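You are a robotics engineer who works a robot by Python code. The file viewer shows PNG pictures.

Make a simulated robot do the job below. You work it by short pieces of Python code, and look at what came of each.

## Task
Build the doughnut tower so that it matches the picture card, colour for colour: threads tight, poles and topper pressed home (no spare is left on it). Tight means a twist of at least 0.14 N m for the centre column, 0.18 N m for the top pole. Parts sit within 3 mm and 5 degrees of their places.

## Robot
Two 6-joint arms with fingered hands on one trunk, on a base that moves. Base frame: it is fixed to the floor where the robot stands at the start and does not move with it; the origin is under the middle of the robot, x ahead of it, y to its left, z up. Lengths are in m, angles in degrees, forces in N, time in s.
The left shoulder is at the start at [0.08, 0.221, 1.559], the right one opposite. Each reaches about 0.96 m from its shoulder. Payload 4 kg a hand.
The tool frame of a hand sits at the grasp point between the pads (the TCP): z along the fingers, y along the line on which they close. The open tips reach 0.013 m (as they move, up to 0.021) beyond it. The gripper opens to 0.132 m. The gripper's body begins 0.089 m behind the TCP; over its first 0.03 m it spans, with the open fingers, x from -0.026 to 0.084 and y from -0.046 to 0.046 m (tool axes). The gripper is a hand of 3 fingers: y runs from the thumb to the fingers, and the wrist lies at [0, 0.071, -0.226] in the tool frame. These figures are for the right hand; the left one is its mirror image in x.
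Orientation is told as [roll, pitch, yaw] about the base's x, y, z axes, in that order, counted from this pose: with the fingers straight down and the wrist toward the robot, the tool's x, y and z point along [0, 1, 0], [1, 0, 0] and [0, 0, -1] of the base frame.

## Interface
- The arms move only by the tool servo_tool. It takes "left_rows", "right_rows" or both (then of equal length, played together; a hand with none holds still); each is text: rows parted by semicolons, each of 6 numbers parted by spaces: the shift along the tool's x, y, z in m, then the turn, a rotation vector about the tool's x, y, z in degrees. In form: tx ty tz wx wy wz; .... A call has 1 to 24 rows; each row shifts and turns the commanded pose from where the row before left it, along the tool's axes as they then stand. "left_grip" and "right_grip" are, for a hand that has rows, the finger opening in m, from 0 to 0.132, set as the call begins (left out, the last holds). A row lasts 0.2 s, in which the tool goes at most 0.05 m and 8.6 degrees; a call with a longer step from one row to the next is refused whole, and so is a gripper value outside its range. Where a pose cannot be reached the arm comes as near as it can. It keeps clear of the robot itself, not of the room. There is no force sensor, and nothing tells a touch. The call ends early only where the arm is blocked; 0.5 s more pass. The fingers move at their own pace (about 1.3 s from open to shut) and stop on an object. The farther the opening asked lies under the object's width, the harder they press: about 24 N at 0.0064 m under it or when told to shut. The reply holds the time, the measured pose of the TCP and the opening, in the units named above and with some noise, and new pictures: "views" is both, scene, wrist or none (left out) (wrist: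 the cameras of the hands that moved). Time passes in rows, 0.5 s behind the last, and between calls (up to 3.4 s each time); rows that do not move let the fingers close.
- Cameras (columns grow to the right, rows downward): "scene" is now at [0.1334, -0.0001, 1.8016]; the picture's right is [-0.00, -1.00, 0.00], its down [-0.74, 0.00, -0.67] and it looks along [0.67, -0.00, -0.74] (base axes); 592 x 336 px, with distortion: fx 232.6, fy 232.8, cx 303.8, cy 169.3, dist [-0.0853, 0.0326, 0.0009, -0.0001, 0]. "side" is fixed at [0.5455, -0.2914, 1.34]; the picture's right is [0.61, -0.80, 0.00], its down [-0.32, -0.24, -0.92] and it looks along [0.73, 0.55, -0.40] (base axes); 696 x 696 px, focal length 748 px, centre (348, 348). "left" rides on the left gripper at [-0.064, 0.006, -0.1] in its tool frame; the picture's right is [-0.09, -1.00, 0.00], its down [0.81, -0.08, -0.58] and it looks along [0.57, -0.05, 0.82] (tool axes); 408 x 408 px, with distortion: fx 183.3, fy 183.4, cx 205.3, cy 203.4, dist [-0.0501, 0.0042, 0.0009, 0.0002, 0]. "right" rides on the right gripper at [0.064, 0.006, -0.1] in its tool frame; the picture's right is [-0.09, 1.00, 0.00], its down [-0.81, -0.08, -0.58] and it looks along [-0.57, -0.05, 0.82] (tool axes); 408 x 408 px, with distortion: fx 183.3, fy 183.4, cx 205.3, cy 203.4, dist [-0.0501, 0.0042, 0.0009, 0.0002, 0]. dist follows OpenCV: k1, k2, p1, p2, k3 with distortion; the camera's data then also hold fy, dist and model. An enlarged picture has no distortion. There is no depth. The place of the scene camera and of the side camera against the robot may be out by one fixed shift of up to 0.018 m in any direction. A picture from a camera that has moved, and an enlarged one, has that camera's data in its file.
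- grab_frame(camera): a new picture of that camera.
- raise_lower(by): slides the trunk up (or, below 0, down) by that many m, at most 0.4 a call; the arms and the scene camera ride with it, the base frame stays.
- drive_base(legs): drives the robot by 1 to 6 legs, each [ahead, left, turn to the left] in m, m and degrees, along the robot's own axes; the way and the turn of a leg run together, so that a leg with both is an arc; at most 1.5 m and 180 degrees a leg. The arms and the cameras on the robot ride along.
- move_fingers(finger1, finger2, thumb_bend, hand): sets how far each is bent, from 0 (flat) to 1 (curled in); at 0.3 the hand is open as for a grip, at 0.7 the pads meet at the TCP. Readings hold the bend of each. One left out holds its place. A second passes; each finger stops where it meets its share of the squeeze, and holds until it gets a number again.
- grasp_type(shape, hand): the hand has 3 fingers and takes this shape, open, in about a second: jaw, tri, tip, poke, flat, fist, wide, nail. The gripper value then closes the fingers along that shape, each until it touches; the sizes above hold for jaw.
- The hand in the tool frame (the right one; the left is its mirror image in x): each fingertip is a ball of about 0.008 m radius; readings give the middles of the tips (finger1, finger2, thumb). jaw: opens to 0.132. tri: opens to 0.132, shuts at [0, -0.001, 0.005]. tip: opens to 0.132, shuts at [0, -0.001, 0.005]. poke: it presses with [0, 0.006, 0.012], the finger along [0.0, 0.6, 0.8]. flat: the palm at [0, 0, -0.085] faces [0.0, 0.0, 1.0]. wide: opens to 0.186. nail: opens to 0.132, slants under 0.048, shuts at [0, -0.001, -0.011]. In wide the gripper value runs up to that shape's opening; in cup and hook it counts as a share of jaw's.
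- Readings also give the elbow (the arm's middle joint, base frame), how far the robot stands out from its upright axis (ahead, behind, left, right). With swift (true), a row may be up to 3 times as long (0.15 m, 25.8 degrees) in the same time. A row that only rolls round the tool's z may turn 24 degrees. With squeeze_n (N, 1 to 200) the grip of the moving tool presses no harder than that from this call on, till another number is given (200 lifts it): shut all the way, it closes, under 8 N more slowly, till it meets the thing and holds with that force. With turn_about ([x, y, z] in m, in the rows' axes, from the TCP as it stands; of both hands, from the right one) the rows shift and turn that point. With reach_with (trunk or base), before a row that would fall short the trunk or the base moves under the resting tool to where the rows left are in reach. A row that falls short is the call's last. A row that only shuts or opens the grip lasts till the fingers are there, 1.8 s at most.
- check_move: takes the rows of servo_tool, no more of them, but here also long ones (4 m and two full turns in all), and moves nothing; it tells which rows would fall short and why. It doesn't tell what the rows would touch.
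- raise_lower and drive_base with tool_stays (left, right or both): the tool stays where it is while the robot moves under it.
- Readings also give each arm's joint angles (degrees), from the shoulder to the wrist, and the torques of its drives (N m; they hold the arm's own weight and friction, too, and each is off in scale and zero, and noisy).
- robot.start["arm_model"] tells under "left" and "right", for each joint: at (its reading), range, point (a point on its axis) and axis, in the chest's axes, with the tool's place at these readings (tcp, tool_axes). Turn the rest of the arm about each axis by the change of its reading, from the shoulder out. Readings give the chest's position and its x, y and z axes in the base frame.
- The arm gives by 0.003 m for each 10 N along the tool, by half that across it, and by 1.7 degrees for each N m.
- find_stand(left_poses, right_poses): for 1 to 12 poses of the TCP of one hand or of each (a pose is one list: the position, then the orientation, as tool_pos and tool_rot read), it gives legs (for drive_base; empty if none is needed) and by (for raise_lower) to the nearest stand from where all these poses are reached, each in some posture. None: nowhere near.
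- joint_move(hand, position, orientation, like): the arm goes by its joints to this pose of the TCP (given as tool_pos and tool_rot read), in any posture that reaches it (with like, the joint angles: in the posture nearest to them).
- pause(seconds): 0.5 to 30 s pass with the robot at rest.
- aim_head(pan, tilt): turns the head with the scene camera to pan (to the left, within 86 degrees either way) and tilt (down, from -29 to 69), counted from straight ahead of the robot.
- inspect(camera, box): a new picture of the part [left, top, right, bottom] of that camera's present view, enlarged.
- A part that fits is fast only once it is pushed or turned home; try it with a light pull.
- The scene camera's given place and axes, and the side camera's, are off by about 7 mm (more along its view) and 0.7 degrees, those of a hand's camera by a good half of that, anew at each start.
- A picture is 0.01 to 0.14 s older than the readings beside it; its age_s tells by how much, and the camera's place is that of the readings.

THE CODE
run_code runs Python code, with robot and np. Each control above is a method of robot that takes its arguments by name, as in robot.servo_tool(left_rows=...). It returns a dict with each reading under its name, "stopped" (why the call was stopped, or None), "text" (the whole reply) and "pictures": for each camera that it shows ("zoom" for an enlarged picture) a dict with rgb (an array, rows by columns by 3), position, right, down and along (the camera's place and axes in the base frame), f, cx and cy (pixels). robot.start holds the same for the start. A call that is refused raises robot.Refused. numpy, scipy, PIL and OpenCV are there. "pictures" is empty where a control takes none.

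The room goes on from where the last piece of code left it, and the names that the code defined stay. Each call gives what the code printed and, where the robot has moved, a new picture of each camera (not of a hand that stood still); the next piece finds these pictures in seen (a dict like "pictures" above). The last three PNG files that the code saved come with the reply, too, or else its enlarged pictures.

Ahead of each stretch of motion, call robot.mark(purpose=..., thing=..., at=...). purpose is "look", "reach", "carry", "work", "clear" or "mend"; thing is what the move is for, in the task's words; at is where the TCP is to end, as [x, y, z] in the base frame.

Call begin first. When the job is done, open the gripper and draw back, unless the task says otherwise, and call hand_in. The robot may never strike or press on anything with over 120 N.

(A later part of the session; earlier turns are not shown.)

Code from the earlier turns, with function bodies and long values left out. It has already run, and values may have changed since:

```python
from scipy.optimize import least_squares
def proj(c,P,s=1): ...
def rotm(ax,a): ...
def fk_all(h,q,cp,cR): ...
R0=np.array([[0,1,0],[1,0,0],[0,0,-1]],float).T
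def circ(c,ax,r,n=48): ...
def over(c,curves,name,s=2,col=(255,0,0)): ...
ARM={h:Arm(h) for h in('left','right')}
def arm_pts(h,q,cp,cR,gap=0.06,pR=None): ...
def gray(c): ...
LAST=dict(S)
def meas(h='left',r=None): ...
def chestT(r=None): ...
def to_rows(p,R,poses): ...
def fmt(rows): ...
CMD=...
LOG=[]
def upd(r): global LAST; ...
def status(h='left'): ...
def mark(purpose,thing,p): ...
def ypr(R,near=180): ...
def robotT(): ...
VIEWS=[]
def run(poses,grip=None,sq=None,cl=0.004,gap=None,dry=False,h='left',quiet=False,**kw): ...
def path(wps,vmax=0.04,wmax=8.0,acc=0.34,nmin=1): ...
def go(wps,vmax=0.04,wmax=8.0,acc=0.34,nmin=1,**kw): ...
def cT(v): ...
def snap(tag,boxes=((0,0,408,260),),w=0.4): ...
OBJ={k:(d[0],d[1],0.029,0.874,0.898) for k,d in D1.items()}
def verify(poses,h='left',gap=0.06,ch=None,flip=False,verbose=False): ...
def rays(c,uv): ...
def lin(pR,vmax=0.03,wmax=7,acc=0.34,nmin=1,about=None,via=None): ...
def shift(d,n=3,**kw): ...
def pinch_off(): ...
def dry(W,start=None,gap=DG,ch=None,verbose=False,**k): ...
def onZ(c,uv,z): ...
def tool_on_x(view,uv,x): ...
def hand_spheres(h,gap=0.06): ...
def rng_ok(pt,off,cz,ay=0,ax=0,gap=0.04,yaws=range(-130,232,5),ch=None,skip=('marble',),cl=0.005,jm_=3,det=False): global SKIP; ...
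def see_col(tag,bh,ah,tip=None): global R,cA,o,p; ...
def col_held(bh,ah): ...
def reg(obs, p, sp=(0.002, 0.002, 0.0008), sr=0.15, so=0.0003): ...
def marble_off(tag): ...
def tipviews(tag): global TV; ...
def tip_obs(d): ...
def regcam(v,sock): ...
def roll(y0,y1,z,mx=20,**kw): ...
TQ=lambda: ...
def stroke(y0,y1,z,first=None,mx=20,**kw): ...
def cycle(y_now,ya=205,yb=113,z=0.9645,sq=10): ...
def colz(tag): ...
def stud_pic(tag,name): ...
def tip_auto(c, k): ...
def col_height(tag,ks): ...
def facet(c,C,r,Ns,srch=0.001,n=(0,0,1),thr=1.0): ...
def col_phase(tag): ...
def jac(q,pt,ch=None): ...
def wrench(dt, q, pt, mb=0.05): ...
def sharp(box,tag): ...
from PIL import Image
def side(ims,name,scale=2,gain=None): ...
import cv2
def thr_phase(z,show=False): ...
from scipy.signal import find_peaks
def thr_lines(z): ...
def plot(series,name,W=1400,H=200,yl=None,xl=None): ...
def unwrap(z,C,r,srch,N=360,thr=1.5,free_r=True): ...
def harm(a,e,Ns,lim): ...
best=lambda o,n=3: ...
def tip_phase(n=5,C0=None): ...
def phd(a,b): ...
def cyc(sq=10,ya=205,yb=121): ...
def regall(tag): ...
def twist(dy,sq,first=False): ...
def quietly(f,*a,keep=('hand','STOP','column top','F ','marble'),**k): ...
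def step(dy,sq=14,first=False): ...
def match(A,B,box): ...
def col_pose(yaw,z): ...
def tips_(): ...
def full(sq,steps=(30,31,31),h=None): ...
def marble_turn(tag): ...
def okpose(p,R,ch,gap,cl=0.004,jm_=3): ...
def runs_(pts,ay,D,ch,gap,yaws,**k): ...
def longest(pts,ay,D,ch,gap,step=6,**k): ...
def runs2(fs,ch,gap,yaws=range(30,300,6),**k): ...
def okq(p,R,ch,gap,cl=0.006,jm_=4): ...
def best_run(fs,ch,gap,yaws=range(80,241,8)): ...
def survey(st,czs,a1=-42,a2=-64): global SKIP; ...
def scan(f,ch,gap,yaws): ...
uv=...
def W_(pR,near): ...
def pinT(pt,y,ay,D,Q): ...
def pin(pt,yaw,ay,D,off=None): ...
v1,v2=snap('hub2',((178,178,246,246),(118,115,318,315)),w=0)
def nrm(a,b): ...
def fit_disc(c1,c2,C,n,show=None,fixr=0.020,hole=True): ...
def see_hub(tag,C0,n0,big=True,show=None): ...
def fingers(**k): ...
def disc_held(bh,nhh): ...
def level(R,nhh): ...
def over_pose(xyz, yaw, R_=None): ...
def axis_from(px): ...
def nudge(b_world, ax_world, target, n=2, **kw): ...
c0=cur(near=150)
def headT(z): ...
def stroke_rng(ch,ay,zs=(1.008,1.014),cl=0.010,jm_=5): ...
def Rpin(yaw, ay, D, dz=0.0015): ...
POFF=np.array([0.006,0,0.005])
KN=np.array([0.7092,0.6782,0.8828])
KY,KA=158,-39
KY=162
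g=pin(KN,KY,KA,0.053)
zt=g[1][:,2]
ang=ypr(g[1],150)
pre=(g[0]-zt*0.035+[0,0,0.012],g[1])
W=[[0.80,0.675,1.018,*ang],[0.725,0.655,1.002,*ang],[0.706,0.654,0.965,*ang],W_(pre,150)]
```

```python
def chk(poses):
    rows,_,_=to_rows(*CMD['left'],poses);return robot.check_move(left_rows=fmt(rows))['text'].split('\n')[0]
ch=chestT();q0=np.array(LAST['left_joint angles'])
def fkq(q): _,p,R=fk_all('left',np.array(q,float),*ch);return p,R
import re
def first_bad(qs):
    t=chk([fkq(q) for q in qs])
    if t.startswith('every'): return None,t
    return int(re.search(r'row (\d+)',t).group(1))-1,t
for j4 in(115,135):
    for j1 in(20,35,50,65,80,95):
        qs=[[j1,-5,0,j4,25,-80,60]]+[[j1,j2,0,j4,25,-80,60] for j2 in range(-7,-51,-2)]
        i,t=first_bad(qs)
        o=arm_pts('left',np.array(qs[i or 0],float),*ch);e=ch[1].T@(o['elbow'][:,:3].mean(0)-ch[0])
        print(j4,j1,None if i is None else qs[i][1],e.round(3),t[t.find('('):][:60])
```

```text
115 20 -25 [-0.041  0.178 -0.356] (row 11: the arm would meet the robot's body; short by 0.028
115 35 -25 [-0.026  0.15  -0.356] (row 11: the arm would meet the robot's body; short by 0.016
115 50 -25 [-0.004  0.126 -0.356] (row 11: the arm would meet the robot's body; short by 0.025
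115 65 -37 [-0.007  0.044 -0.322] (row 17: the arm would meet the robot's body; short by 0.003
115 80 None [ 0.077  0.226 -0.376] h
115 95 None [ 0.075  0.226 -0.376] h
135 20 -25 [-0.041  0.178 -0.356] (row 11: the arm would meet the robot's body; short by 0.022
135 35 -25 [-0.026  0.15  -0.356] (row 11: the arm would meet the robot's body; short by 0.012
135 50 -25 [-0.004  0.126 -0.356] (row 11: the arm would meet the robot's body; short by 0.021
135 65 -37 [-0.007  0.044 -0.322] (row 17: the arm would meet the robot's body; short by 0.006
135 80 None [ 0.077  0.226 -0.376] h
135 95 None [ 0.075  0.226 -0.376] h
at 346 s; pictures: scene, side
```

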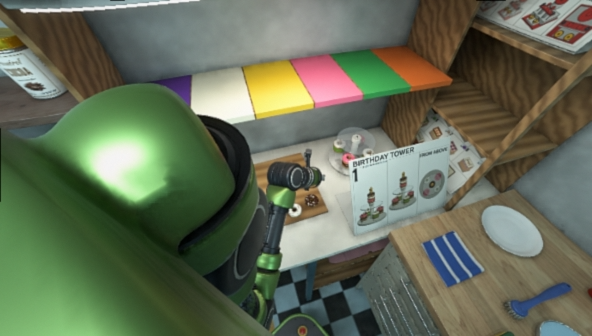

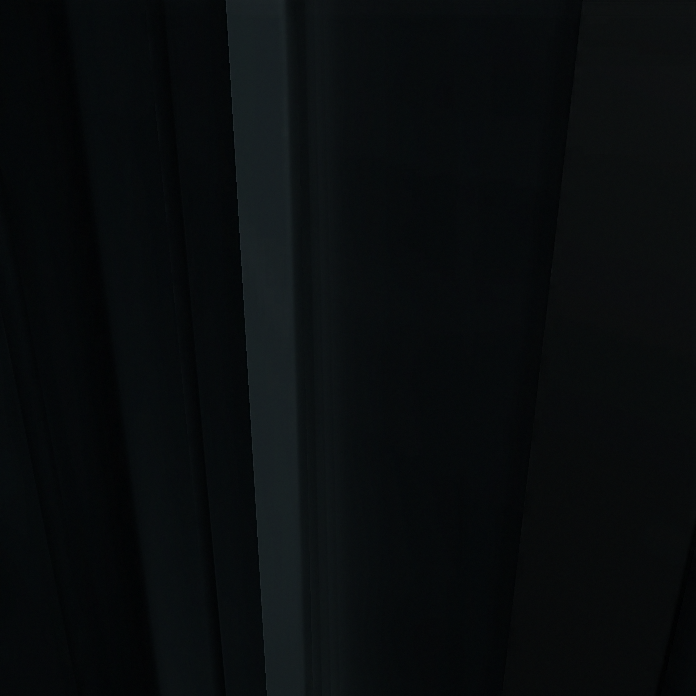

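```python
lim={}
for j1 in(53,56,59,62,65,68,72):
    qs=[[j1,-5,0,130,25,-80,60]]+[[j1,j2,0,130,25,-80,60] for j2 in range(-7,-51,-2)]
    i,t=first_bad(qs);lim[j1]=None if i is None else qs[i][1]
print(lim)
def j2min(j1): return np.interp(j1,[0,50]+[k for k in lim],[-23,-23]+[(v+2 if v else -49) for v in lim.values()])
def jm(h,q):
    r=ARM[h].rng;m=np.minimum(q-r[:,0],r[:,1]-q);m[2]=99;m[3]=min(m[3],q[3]-14)
    if h=='left': m[1]=min(m[1],q[1]-j2min(q[0])+2)
    return m.min()
W=[[0.80,0.725,1.018,*ang],[0.728,0.688,1.004,*ang],[0.707,0.660,0.965,*ang],W_(pre,150)]
print(dry(W,gap=0.058,verbose=True));print(chk(path(W)))
```

```text
{53: -25, 56: -27, 59: -29, 62: -33, 65: -37, 68: -45, 72: None}
1 [0.9067 0.7309 1.0292] [ 35. -14.   0. 133.  27. -80.  87.] 0.09 fing-card
2 [0.882  0.7304 1.0272] [ 41. -15.   0. 134.  32. -84.  81.] 0.111 fing-chocC
3 [0.8458 0.7288 1.0237] [ 50. -16.   0. 135.  38. -90.  73.] 0.102 fing-toppole
4 [0.8097 0.726  1.0193] [ 58. -18.   0. 136.  42. -96.  66.] 0.076 fing-toppole
5 [0.7747 0.718  1.0147] [  67.  -20.    0.  136.   45. -100.   60.] 0.053 fing-toppole
6 [0.7433 0.7003 1.0094] [  75.  -22.    0.  137.   48. -104.   53.] 0.03 fing-toppole
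7 [0.7192 0.6779 0.9954] [  83.  -26.    0.  137.   48. -107.   45.] 0.019 fing-toppole
8 [0.7072 0.6602 0.9665] [  88.  -29.    0.  134.   48. -106.   37.] 0.016 fing-toppole
9 [0.7054 0.6581 0.9419] [  89.  -30.    0.  130.   47. -104.   33.] 0.017 fing-toppole
10 [0.7051 0.6579 0.9295] [  89.  -30.    0.  128.   46. -103.   31.] 0.018 fing-toppole
(10, ((0.0161, 'fing-toppole', 8), 7.9, 'maxdq', 8.8))
every row is in reach
at 346 s; pictures: scene, side
```

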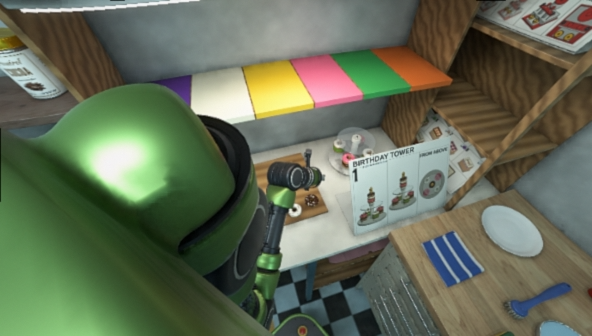

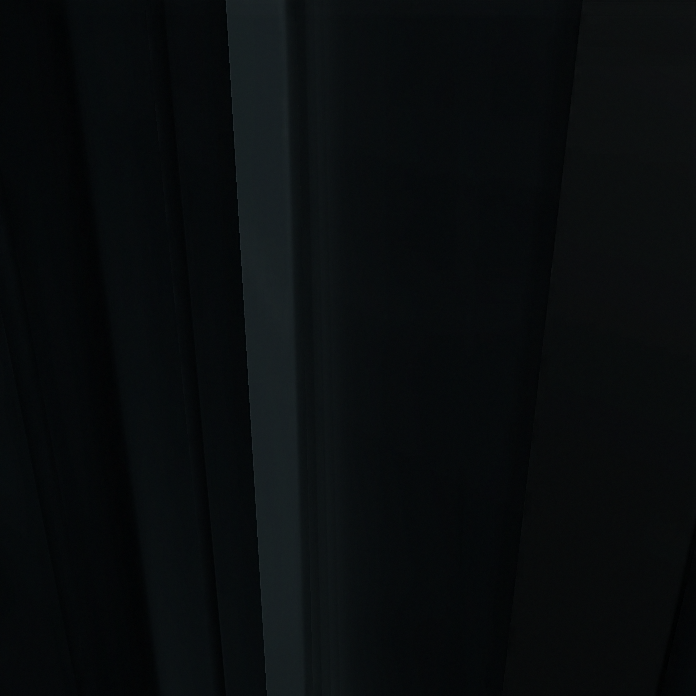

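```python
rp,rh,cpn,hd=robotT();NS=(cpn[0]-0.0054,cpn[1]-0.0025,hd)
for a2 in(-58,-66): survey(NS,(1.42,1.447,1.47),a1=-39,a2=a2)
SKIP={'marble'}
mark('reach','top pole',g[0])
go(W,gap=0.058)
c0=cT(snap('k1',((0,0,408,408),),w=0)[0]);uv=proj(c0,np.array([[0.7092,0.6782,0.887],[0.7092,0.6782,0.975]]));print(uv)
v1,v2=snap('k1',((uv[0,0]-36,uv[0,1]-36,uv[0,0]+36,uv[0,1]+36),(uv[1,0]-50,uv[1,1]-30,uv[1,0]+50,uv[1,1]+70)),w=0)
Image.fromarray(np.hstack([v1['rgb'],v2['rgb']]).astype(np.uint8)).resize((1632,816),Image.BICUBIC).save('a.png')
```

```text
(np.float64(0.7016566774691515), np.float64(0.1456080512540903), np.float64(24.98160781963886)) 1.42 dpick 120..240 dput 208..216 screw 96..168 knob 152..168 pinkD 136..152 whiteC 120..136 chocC 104..136 topper 152..208 thread - top -
(np.float64(0.7016566774691515), np.float64(0.1456080512540903), np.float64(24.98160781963886)) 1.447 dpick 120..240 dput 192..208 screw 104..208 knob 152..168 pinkD 136..152 whiteC 120..136 chocC 104..136 topper 152..208 thread - top -
(np.float64(0.7016566774691515), np.float64(0.1456080512540903), np.float64(24.98160781963886)) 1.47 dpick 96..240 dput 160..208 screw 104..208 knob 144..168 pinkD 128..152 whiteC 112..136 chocC 104..136 topper 144..208 thread - top -
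(np.float64(0.7016566774691515), np.float64(0.1456080512540903), np.float64(24.98160781963886)) 1.42 dpick 120..240 dput 208..216 screw 96..168 knob 152..168 pinkD 136..152 whiteC 120..136 chocC 104..128 topper 152..200 thread 144..144 top 160..216
(np.float64(0.7016566774691515), np.float64(0.1456080512540903), np.float64(24.98160781963886)) 1.447 dpick 120..240 dput 192..208 screw 104..208 knob 152..168 pinkD 136..152 whiteC 120..136 chocC 104..128 topper 152..208 thread 144..144 top 160..216
(np.float64(0.7016566774691515), np.float64(0.1456080512540903), np.float64(24.98160781963886)) 1.47 dpick 96..240 dput 160..208 screw 104..208 knob 144..168 pinkD 128..152 whiteC 112..136 chocC 96..136 topper 144..208 thread 144..144 top 160..208
10 rows ((0.0161, 'fing-toppole', 8), 7.9, 'maxdq', 8.8) every row is in reach
t 348.2 left p [0.7069 0.6561 0.9278] err mm [ 1.8 -1.7 -1.7] rot [ 0.   -0.    0.16] gap 0.0578 q [90.4, -29.9, 0.0, 128.2, 46.4, -103.6, 30.1] chest z 1.447 stopped None
[[203.3992 183.1056]
 [181.009  144.9614]]
at 348 s; pictures: scene, left, side, a.png
```

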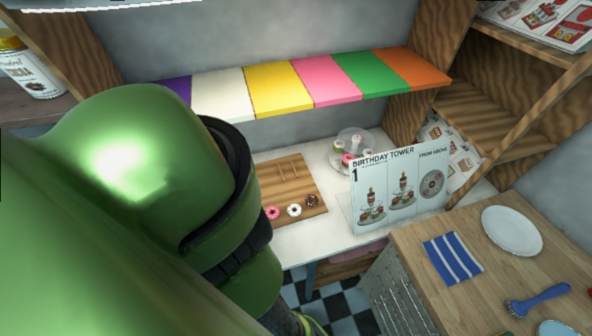

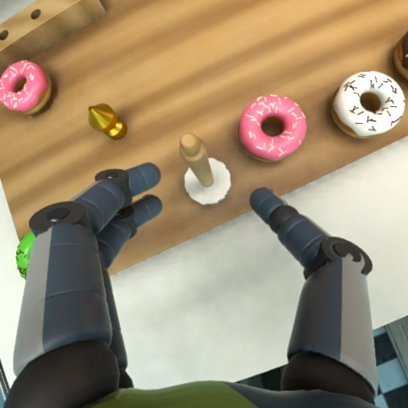

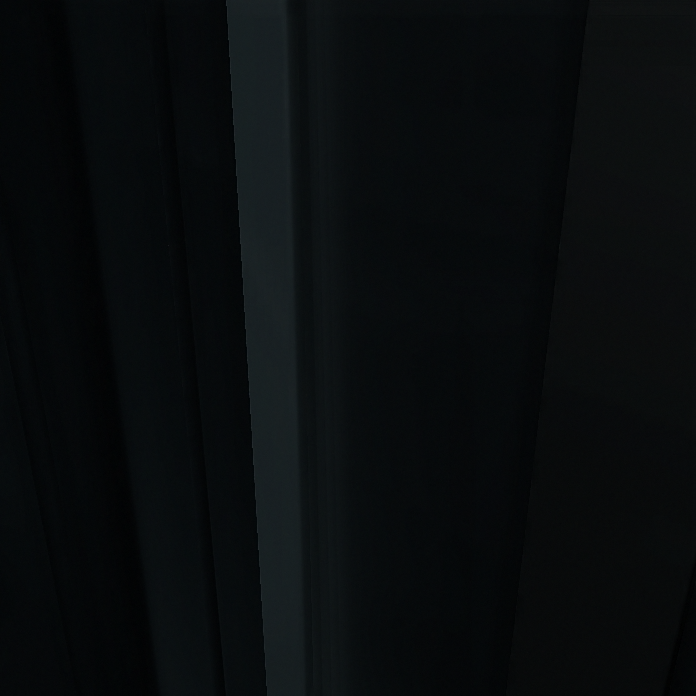

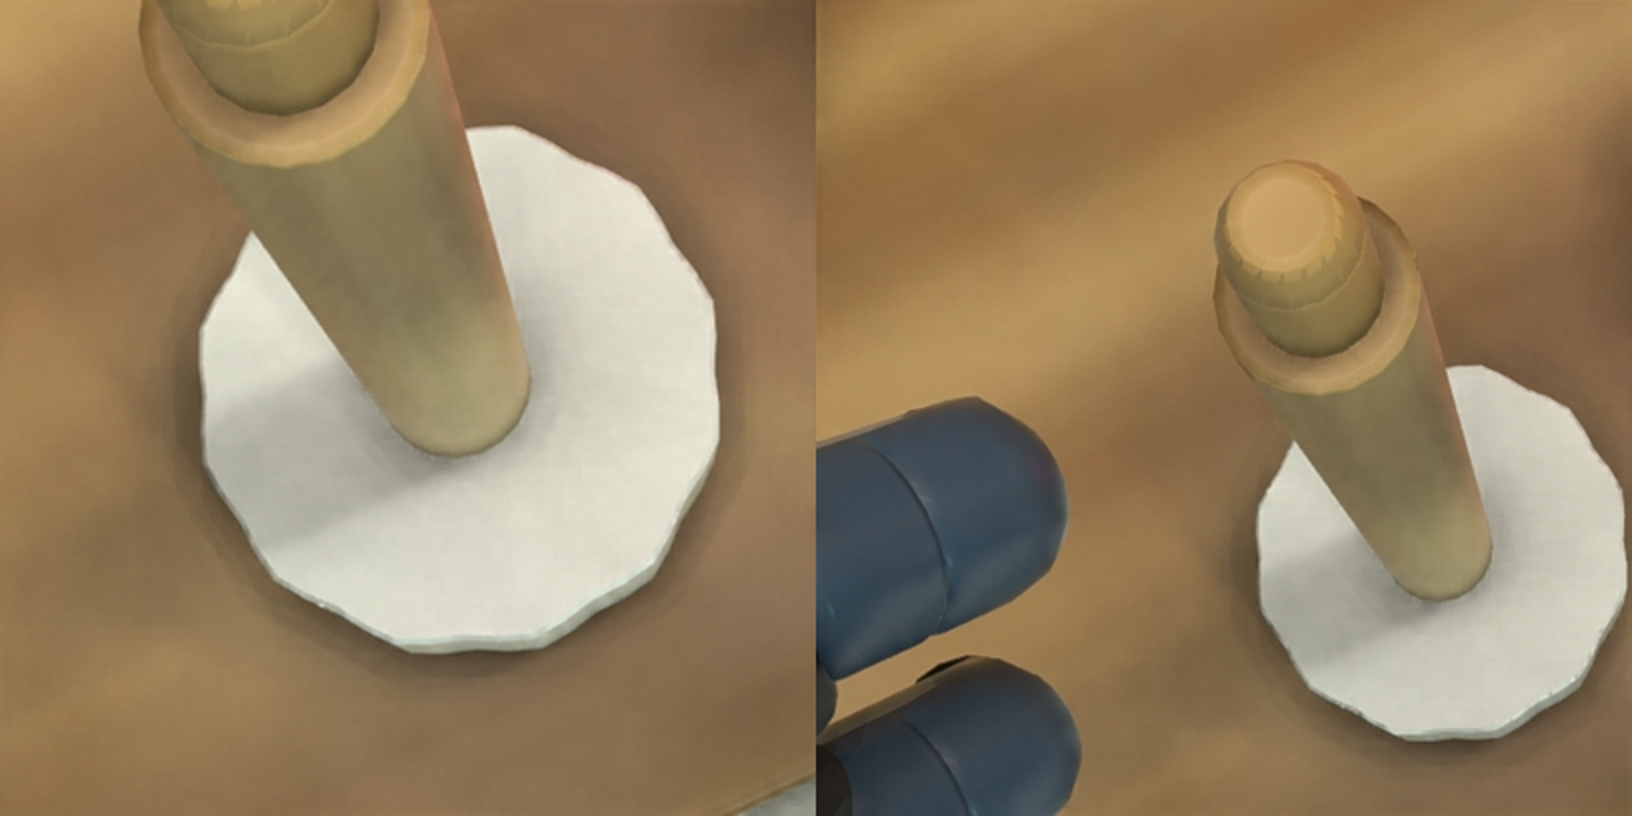

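```python
def plane_pts(c,uv,C,n):
    d=rays(c,uv);P_=c['position']+d*(((C-c['position'])@n)/(d@n))[:,None]-C
    e1=np.array([1.,0,0])-n*n[0];e1/=np.linalg.norm(e1);e2=np.cross(n,e1);return np.arctan2(P_@e2,P_@e1),np.linalg.norm(P_,axis=1)
def knob_edges(c,C,n,srch,r=0.0200,mode='white'):
    # edge of the knob's white top face: first strong fall in brightness going outward
    g=cv2.GaussianBlur(np.asarray(c['rgb']).astype(np.float32).min(2),(0,0),1.0);out=[];ts=np.linspace(-srch,srch,81)
    for d in circ(np.zeros(3),n,1.0,241)[:-1]:
        uv=proj(c,C+np.outer(r+ts,d))-0.5
        if uv.min()<2 or uv.max()>405: continue
        pr=cv2.remap(g,uv[None,:,0].astype(np.float32),uv[None,:,1].astype(np.float32),cv2.INTER_CUBIC)[0];dg=np.gradient(pr)/np.linalg.norm(uv[1]-uv[0])
        a=-dg if mode=='white' else np.abs(dg)
        pk,_=find_peaks(a,height=max(0.35*a.max(),1.5))
        if len(pk)==0: continue
        i=pk[0];f=(a[i-1]-a[i+1])/(2*(a[i-1]-2*a[i]+a[i+1]));out.append(uv[i]+f*(uv[i+1]-uv[i-1])/2+0.5)
    return np.array(out)
ck,cpn_=cT(v1),cT(v2);ZU=np.array([0,0,1.])
K=onZ(ck,(229,192),0.887)
for sr_ in(0.003,0.0015):
    e=knob_edges(ck,K,ZU,sr_)
    def f(x):
        a,r=plane_pts(ck,e,np.r_[x[:2],K[2]],ZU);return (r-x[2]-x[3]*np.cos(12*a)-x[4]*np.sin(12*a))/0.0001
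    s=least_squares(f,np.r_[K[:2],0.02,0,0],loss='cauchy',x_scale=1e-3);K=np.r_[s.x[:2],K[2]]
print(K,s.x[2:]*1000,(np.abs(s.fun)<1.5).sum(),len(e));ph=np.arctan2(s.x[4],s.x[3])/12
a,r=plane_pts(ck,e,K,ZU);plot([(np.degrees(a)%360,r*1000),(np.degrees(a-ph)%30,r*1000)],'b.png',yl=(19,21.5))
# pin top: ray of its centre against the vertical through K
d=rays(cpn_,np.array([[(1282-816)/2,214/2]]))[0];o=cpn_['position'];t=np.linalg.lstsq(np.column_stack([d,-ZU]),K-o,rcond=None)[0];print('pin top',o+d*t[0],'height over knob top',t[1],'camera',o)
over(cpn_,[circ(K+ZU*t[1],ZU,0.0026),circ(K+ZU*0.078,ZU,0.006),circ(K+ZU*0.078,ZU,0.004),circ(K,ZU,0.006)],'a.png',3)
```

```text
[0.7123 0.6752 0.887 ] [20.1182  0.1086 -0.3256] 169 207
pin top [0.7125 0.6752 0.975 ] height over knob top 0.0879871551435903 camera [0.7137 0.6414 1.0453]
at 348 s; pictures: b.png, a.png
```

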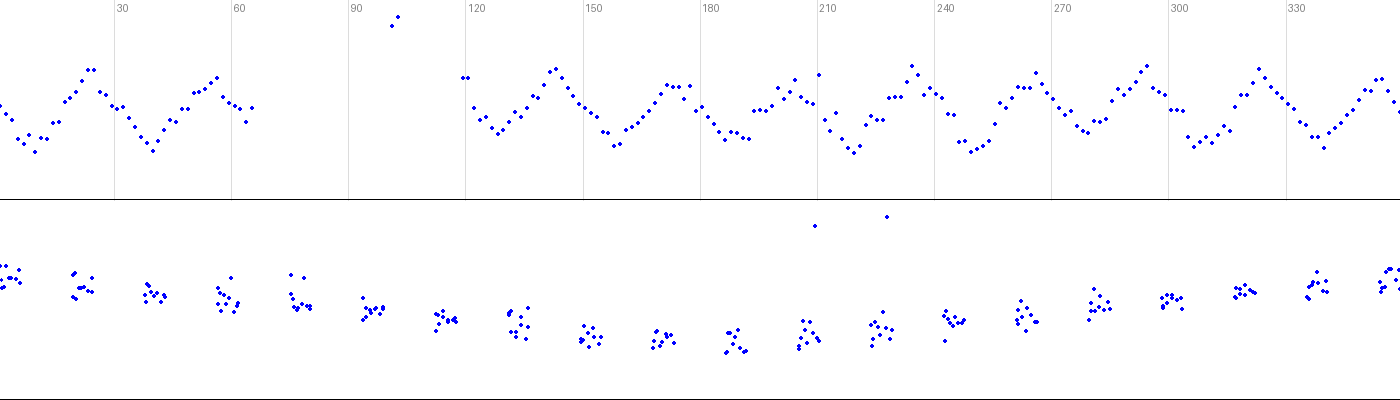

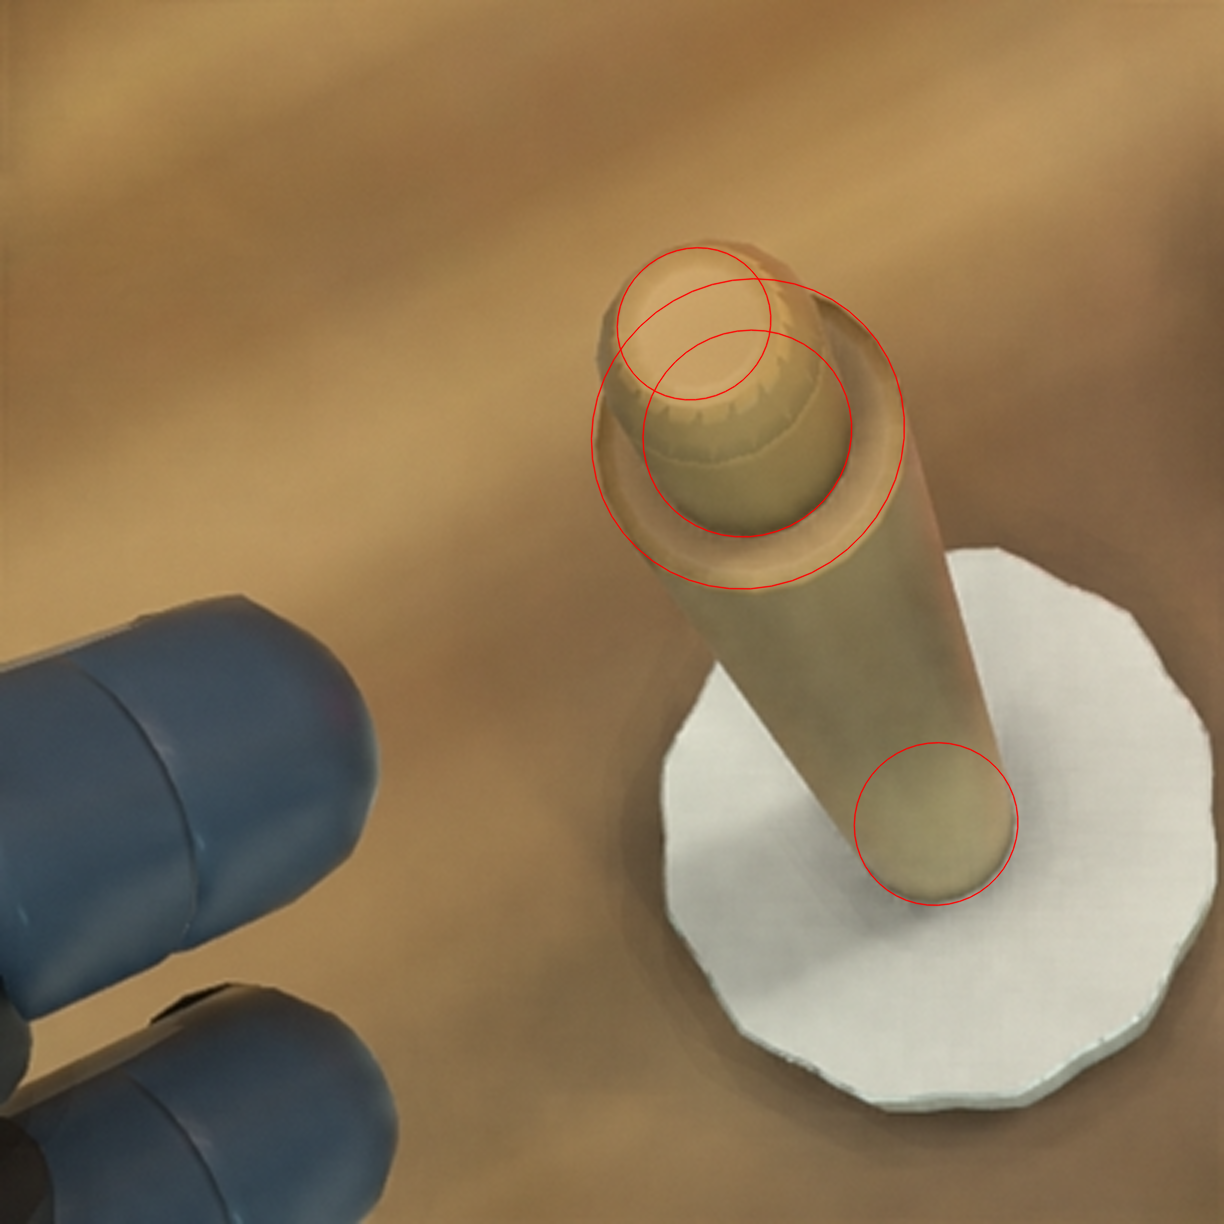

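```python
VT=snap('top1',((76,90,140,154),),w=0)[0]
VD=snap('dn1',((232,84,312,164),(322,62,408,148)),w=0)
KN=np.array([K[0],K[1],0.8828]);KY=160
g=pin(KN+[0,0,0.003],KY,KA,0.053);e=meas()[0]-CMD['left'][0]
OBJ['toppole']=(*K[:2],0.006,0.874,0.976);OBJ['knob']=(*K[:2],0.0205,0.874,0.887)
SKIP={'marble','knob'}
run(lin((g[0]-e*0.7,g[1]),vmax=0.014),gap=0.058)
def see_knob(tag,K0,n0,show='a.png',mode='white',free_z=True,pin_px=None):
    c0=cT(snap(tag,((0,0,408,408),),w=0)[0]);uv=proj(c0,np.array([K0,K0+n0*0.088]));m=uv[0]
    c=cT(snap(tag,((m[0]-48,m[1]-52,m[0]+48,m[1]+44),),w=0)[0]);K_=np.array(K0,float);n=np.array(n0,float);cs=np.zeros(2)
    for sr_ in(0.003,0.0015,0.001):
        e=knob_edges(c,K_,n,sr_,mode=mode)
        def f(x):
            a,r=plane_pts(c,e,x[:3],n);return np.r_[(r-0.02012-x[3]*np.cos(12*a)-x[4]*np.sin(12*a))/0.0001,(x[2]-K0[2])/(0.01 if free_z else 0.0001)]
        s=least_squares(f,np.r_[K_,cs],loss='cauchy',x_scale=1e-3);K_=s.x[:3];cs=s.x[3:]
    ph=np.degrees(np.arctan2(cs[1],cs[0]))/12;p,R=meas()
    print('knob top',K_.round(4),'lobes %.1f amp %.2f'%(ph,np.hypot(*cs)*1000),'inl',(np.abs(s.fun)<1.5).sum(),len(e),'in hand (pinch level)',((R.T@(K_-n*0.0042-p))*1000).round(1))
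    if show: over(c,[circ(K_,n,0.0201,90),circ(K_+n*0.088,n,0.0026),circ(K_+n*0.078,n,0.0059)],show,3)
    return K_,ph,c
K2,ph2,cK=see_knob('k2',K,ZU)
```

```text
5 rows ((0.0122, 'fing-pinkD', 5), 12.8, 'maxdq', 2.5) every row is in reach
t 349.5 left p [0.7134 0.6768 0.8952] err mm [ 0.5 -0.4  0.7] rot [0.1  0.17 0.16] gap 0.0578 q [86.6, -26.5, 0.0, 120.6, 45.7, -99.5, 28.3] chest z 1.447 stopped None
knob top [0.7113 0.676  0.888 ] lobes -6.0 amp 0.35 inl 153 205 in hand (pinch level) [ 8.4 -0.5  7.9]
at 349 s; pictures: scene, left, side, a.png
```

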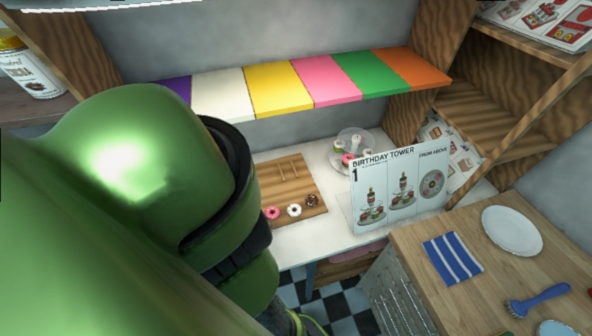

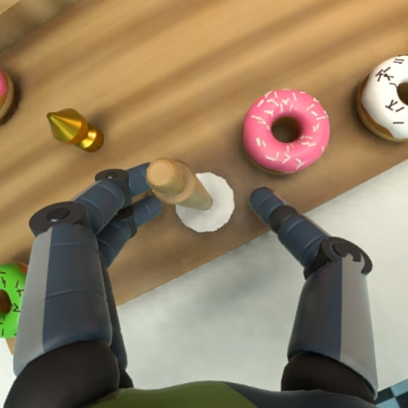

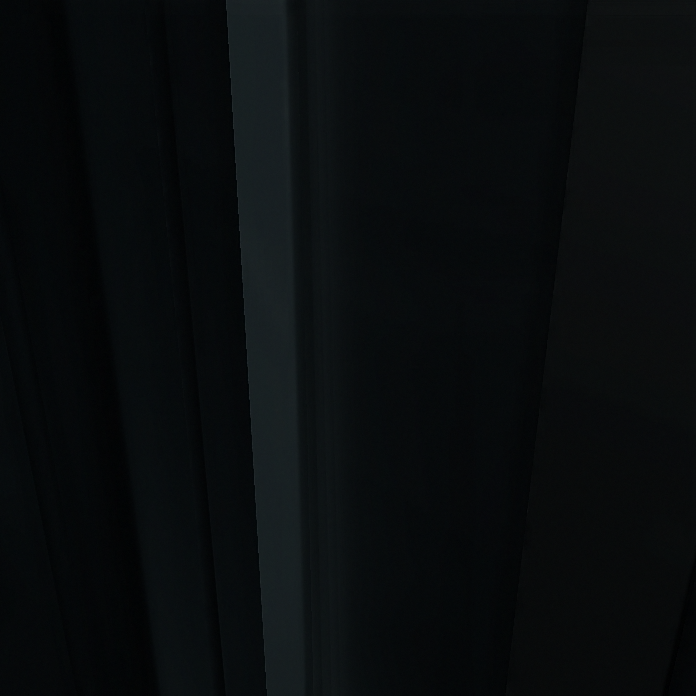

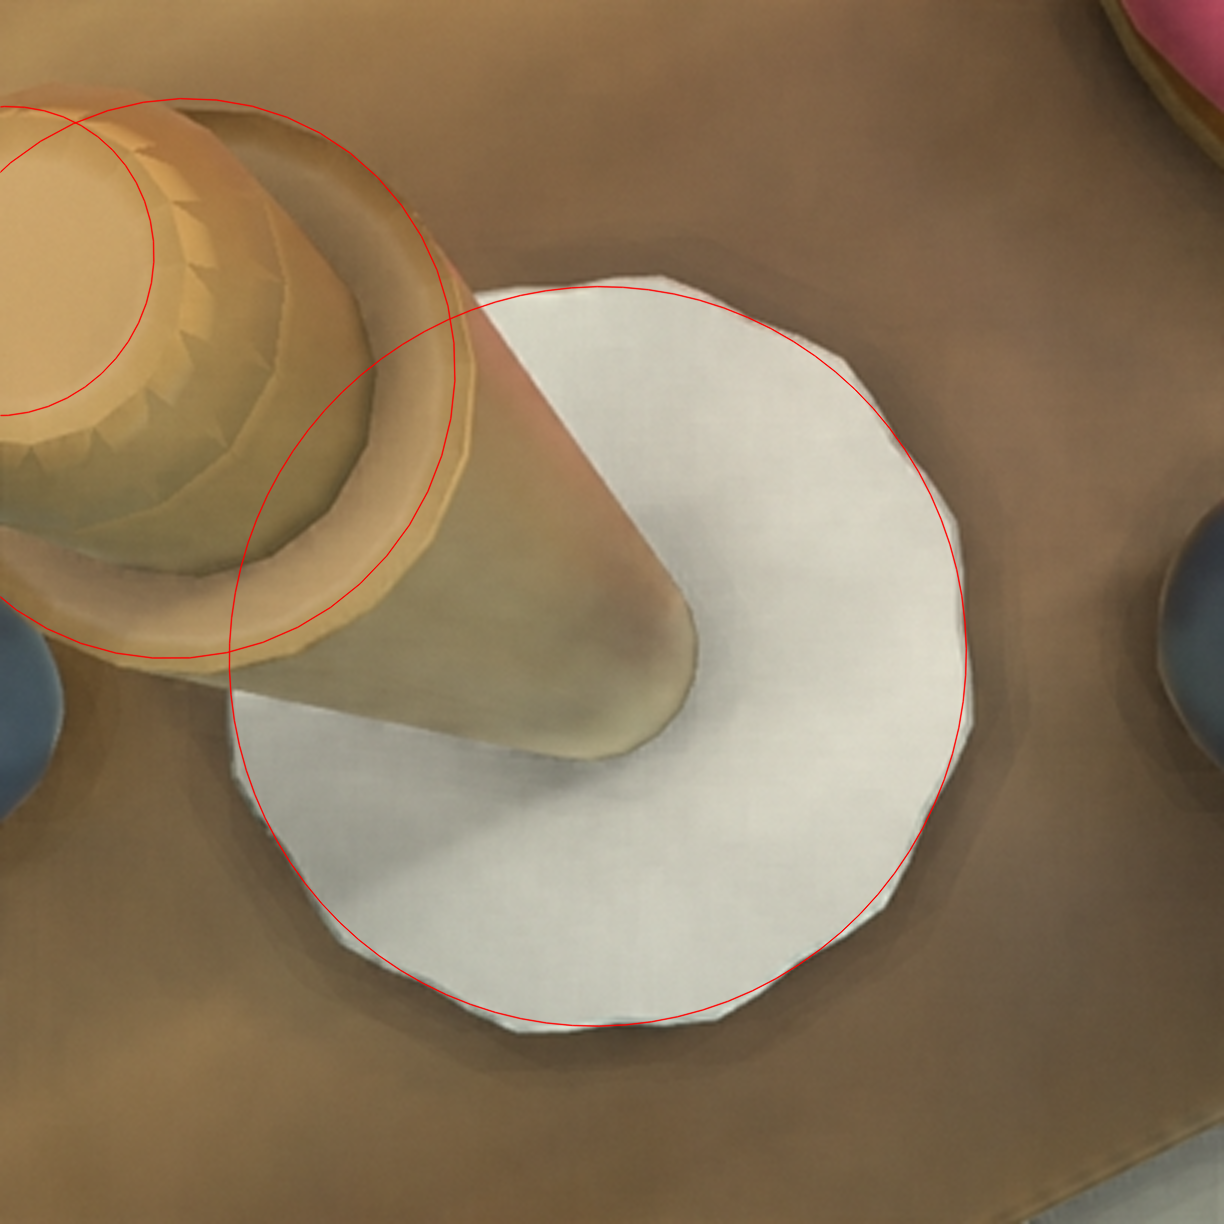

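```python
p,R=meas();d=K2-ZU*0.0042-(p+R@POFF);print(d*1000)
shift(d,n=2,gap=0.058)
fingers(finger2=0.635,thumb_bend=0.595)
def see_pole(tag,K0,n0,mode='white',show=('a.png','b.png')):
    K_,ph,c=see_knob(tag,K0,n0,show=show and show[0],mode=mode)
    c0=cT(VIEWS[-2]);n=np.array(n0,float);uv=proj(c0,(K_+n*0.083)[None])[0]
    cp=cT(snap(tag,((uv[0]-62,uv[1]-62,uv[0]+62,uv[1]+62),),w=0)[0])
    # coarse search of the rod's shoulder, then a fit of its rim and of the pin's foot
    g=cv2.GaussianBlur(gray(cp),(0,0),1.5);gm=np.hypot(cv2.Sobel(g,cv2.CV_32F,1,0),cv2.Sobel(g,cv2.CV_32F,0,1));gm=np.minimum(gm,np.percentile(gm,96));best_=(-1,None)
    for st,hw in((0.25,4),(0.05,0.3)):
        b0=np.degrees(n[:2]/n[2]) if best_[1] is None else best_[1];best_=(-1,None)
        for a in np.arange(-hw,hw+1e-6,st):
            for b in np.arange(-hw,hw+1e-6,st):
                m=nrm(*np.radians(b0+[a,b]));P_=np.vstack([circ(K_+m*0.0775,m,0.0059,60),circ(K_+m*0.0777,m,0.0039,40),circ(K_+m*0.0872,m,0.0029,30)])
                uv=proj(cp,P_).astype(int).clip(0,407);sc=gm[uv[:,1],uv[:,0]].mean()
                if sc>best_[0]: best_=(sc,b0+[a,b])
    n=nrm(*np.radians(best_[1]));p,R=meas();print('axis tilt deg',best_[1].round(2),'in hand',(R.T@n).round(4))
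    if show: over(cp,[circ(K_+n*0.0775,n,0.0059),circ(K_+n*0.0777,n,0.0039),circ(K_+n*0.0872,n,0.0029)],show[1],2)
    return K_,n,ph
K3,n3,ph3=see_pole('k3',K2,ZU)
```

```text
[-0.1808 -0.0057 -3.8374]
2 rows ((0.0123, 'fing-pinkD', 1), 16.7, 'maxdq', 0.3) every row is in reach
t 350.2 left p [0.7139 0.6762 0.892 ] err mm [ 1.1 -1.1  1.3] rot [ 0.09 -0.05  0.15] gap 0.0577 q [86.7, -26.3, 0.0, 120.0, 45.9, -99.3, 27.9] chest z 1.447 stopped None
t 351.5 bend [0.53, 0.61, 0.57] tips [[-11.1, 37.1, 5.3], [11.5, 23.2, 5.7], [0.6, -31.9, 5.9]]
knob top [0.7139 0.6748 0.8934] lobes -14.8 amp 0.55 inl 32 119 in hand (pinch level) [ 2.4 -0.8  1.1]
axis tilt deg [ 2.   -2.05] in hand [-0.6032  0.1108 -0.7899]
at 351 s; pictures: scene, left, side, a.png, b.png
```

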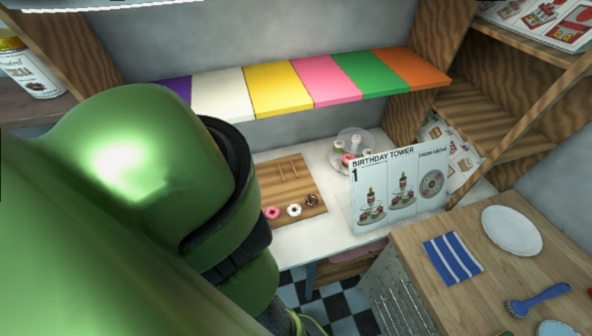

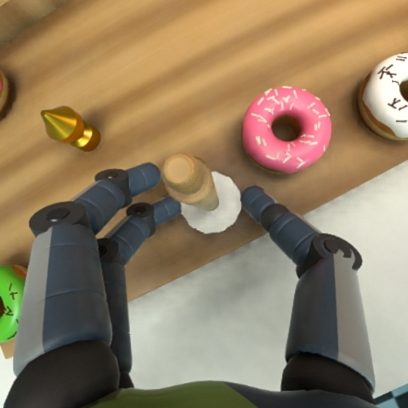

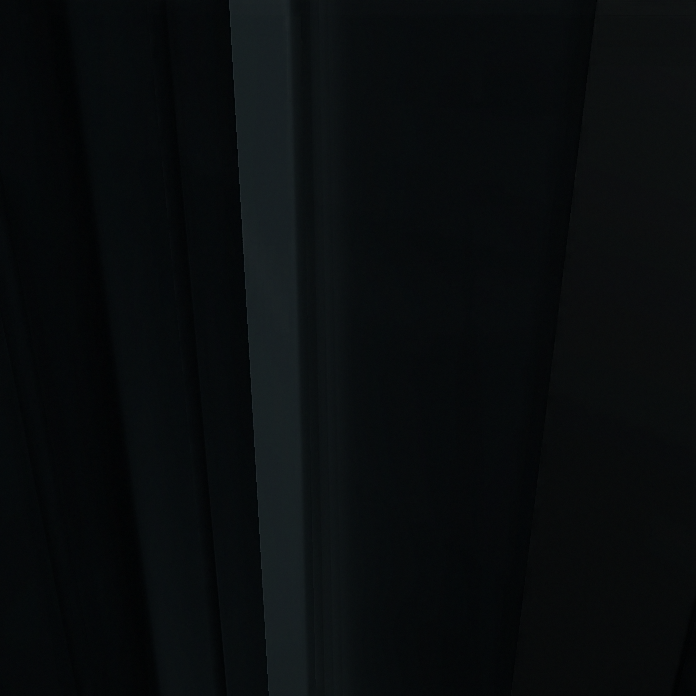

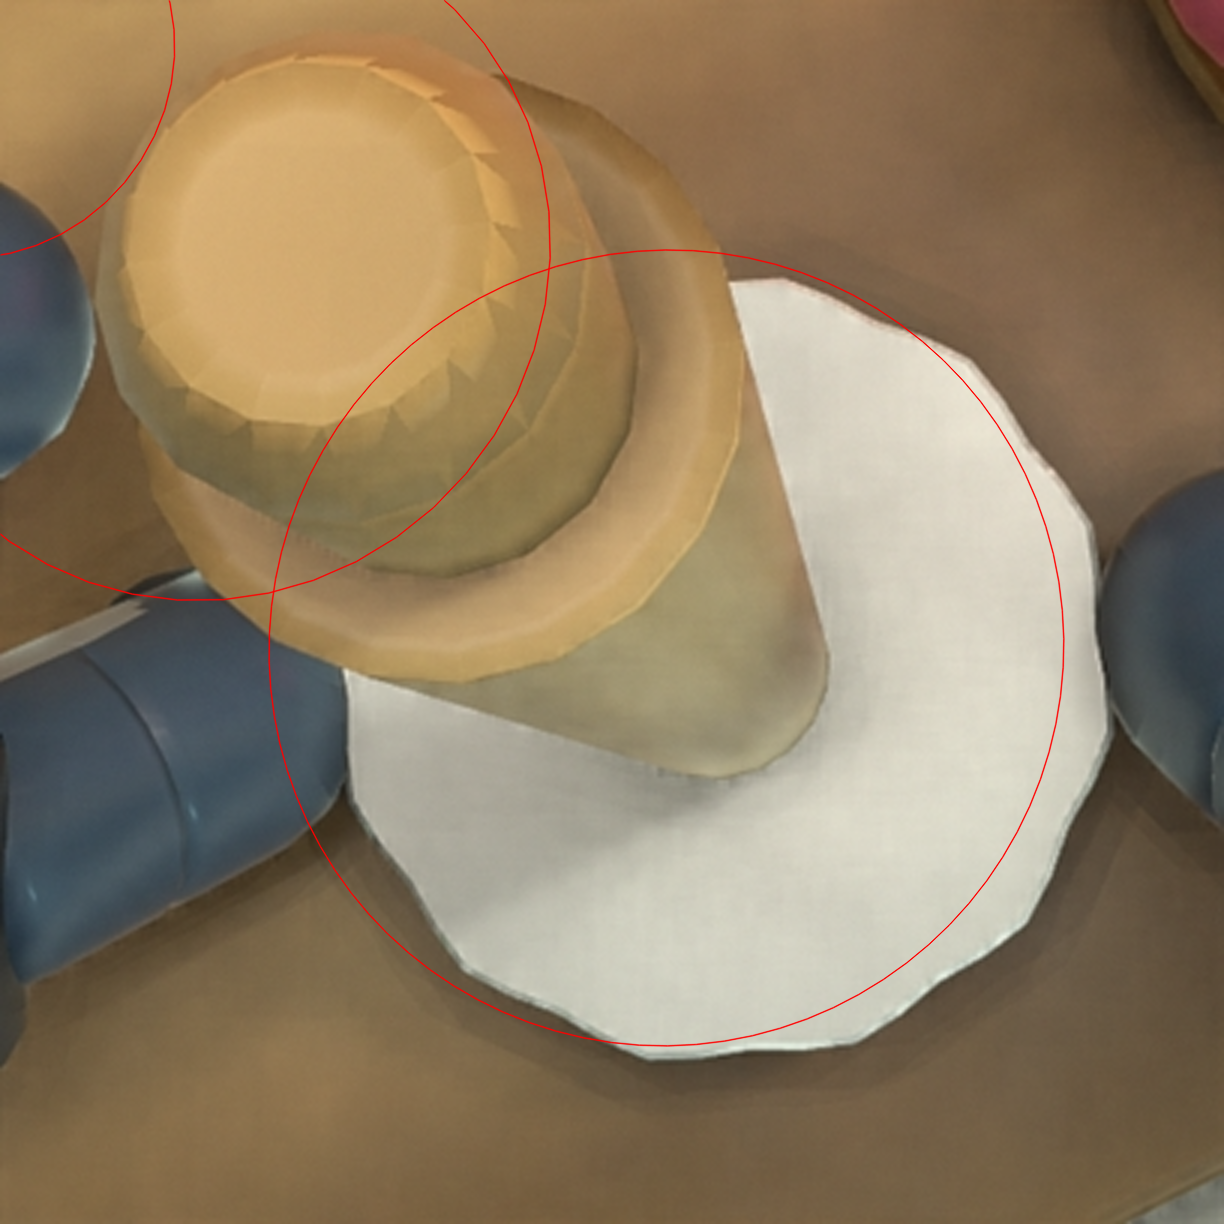

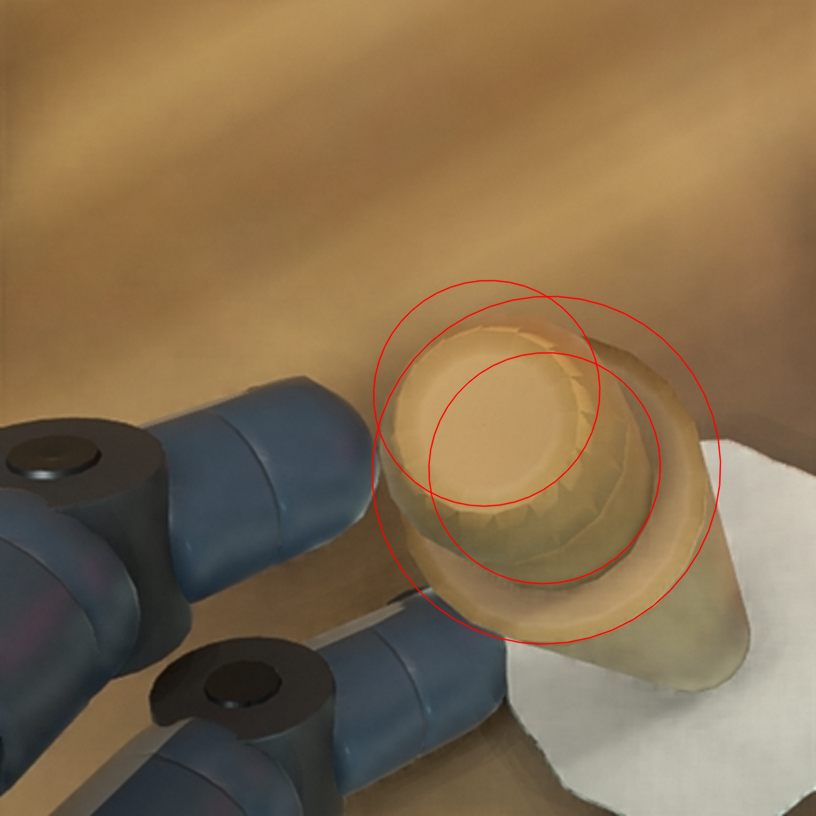

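```python
upd(robot.pause(seconds=0.5));print(LAST['t'],LAST['left_bend'],np.array(LAST['left_fingertips'])*1000,TQ());status()
p,R=meas();print('tips z',(np.array(LAST['left_fingertips'])@R.T+p)[:,2])
print([r['left_joint torques'] for r in LOG[-5:]])
def knob_guess(tag,K0):
    c0=cT(snap(tag,((0,0,408,408),),w=0)[0]);m=proj(c0,np.array([K0]))[0]
    c=cT(snap(tag,((m[0]-48,m[1]-48,m[0]+48,m[1]+48),),w=0)[0]);g=cv2.GaussianBlur(np.asarray(c['rgb']).astype(np.float32).min(2),(0,0),2);best_=(-1e9,None)
    for dx in np.arange(-0.009,0.009,0.0004):
        for dy in np.arange(-0.009,0.009,0.0004):
            C=K0+[dx,dy,0];a=proj(c,circ(C,ZU,0.0188,49)).astype(int).clip(0,407);b=proj(c,circ(C,ZU,0.0216,49)).astype(int).clip(0,407)
            sc=np.clip(g[a[:,1],a[:,0]]-g[b[:,1],b[:,0]],-40,40).mean()
            if sc>best_[0]: best_=(sc,C)
    return best_[1]
Kg=knob_guess('kg',np.r_[K2[:2],0.888]);K3,n3,ph3=see_pole('k3',Kg,ZU)
```

```text
352.0 [0.53, 0.62, 0.57] [[-11.1  37.1   5.3]
 [ 12.4  22.2   5.8]
 [  0.6 -31.9   5.9]] [ 0.49 -0.17  0.52  6.07 -0.26 -0.09 -0.1 ]
t 352.0 left p [0.7136 0.6761 0.8918] err mm [ 0.9 -1.1  1.1] rot [ 0.04 -0.14  0.15] gap 0.0549 q [86.8, -26.3, 0.0, 119.9, 46.0, -99.4, 27.8] chest z 1.448 stopped None
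tips z [0.9003 0.8832 0.8818]
[[-0.5, -0.68, 0.82, 7.81, 0.44, 0.08, -0.2], [-0.35, 1.55, 0.49, 7.53, 0.52, 0.03, -0.26], [0.62, 0.5, 0.75, 6.12, -0.22, -0.07, -0.07], [0.48, 0.49, 0.57, 6.39, -0.34, 0.05, -0.05], [0.49, -0.17, 0.52, 6.07, -0.26, -0.09, -0.1]]
knob top [0.7165 0.6723 0.8878] lobes -4.1 amp 0.35 inl 130 184 in hand (pinch level) [ 6.1 -5.6  4.6]
axis tilt deg [ 0.4  -0.05] in hand [-0.6133  0.1517 -0.7751]
at 352 s; pictures: scene, side, a.png, b.png
```

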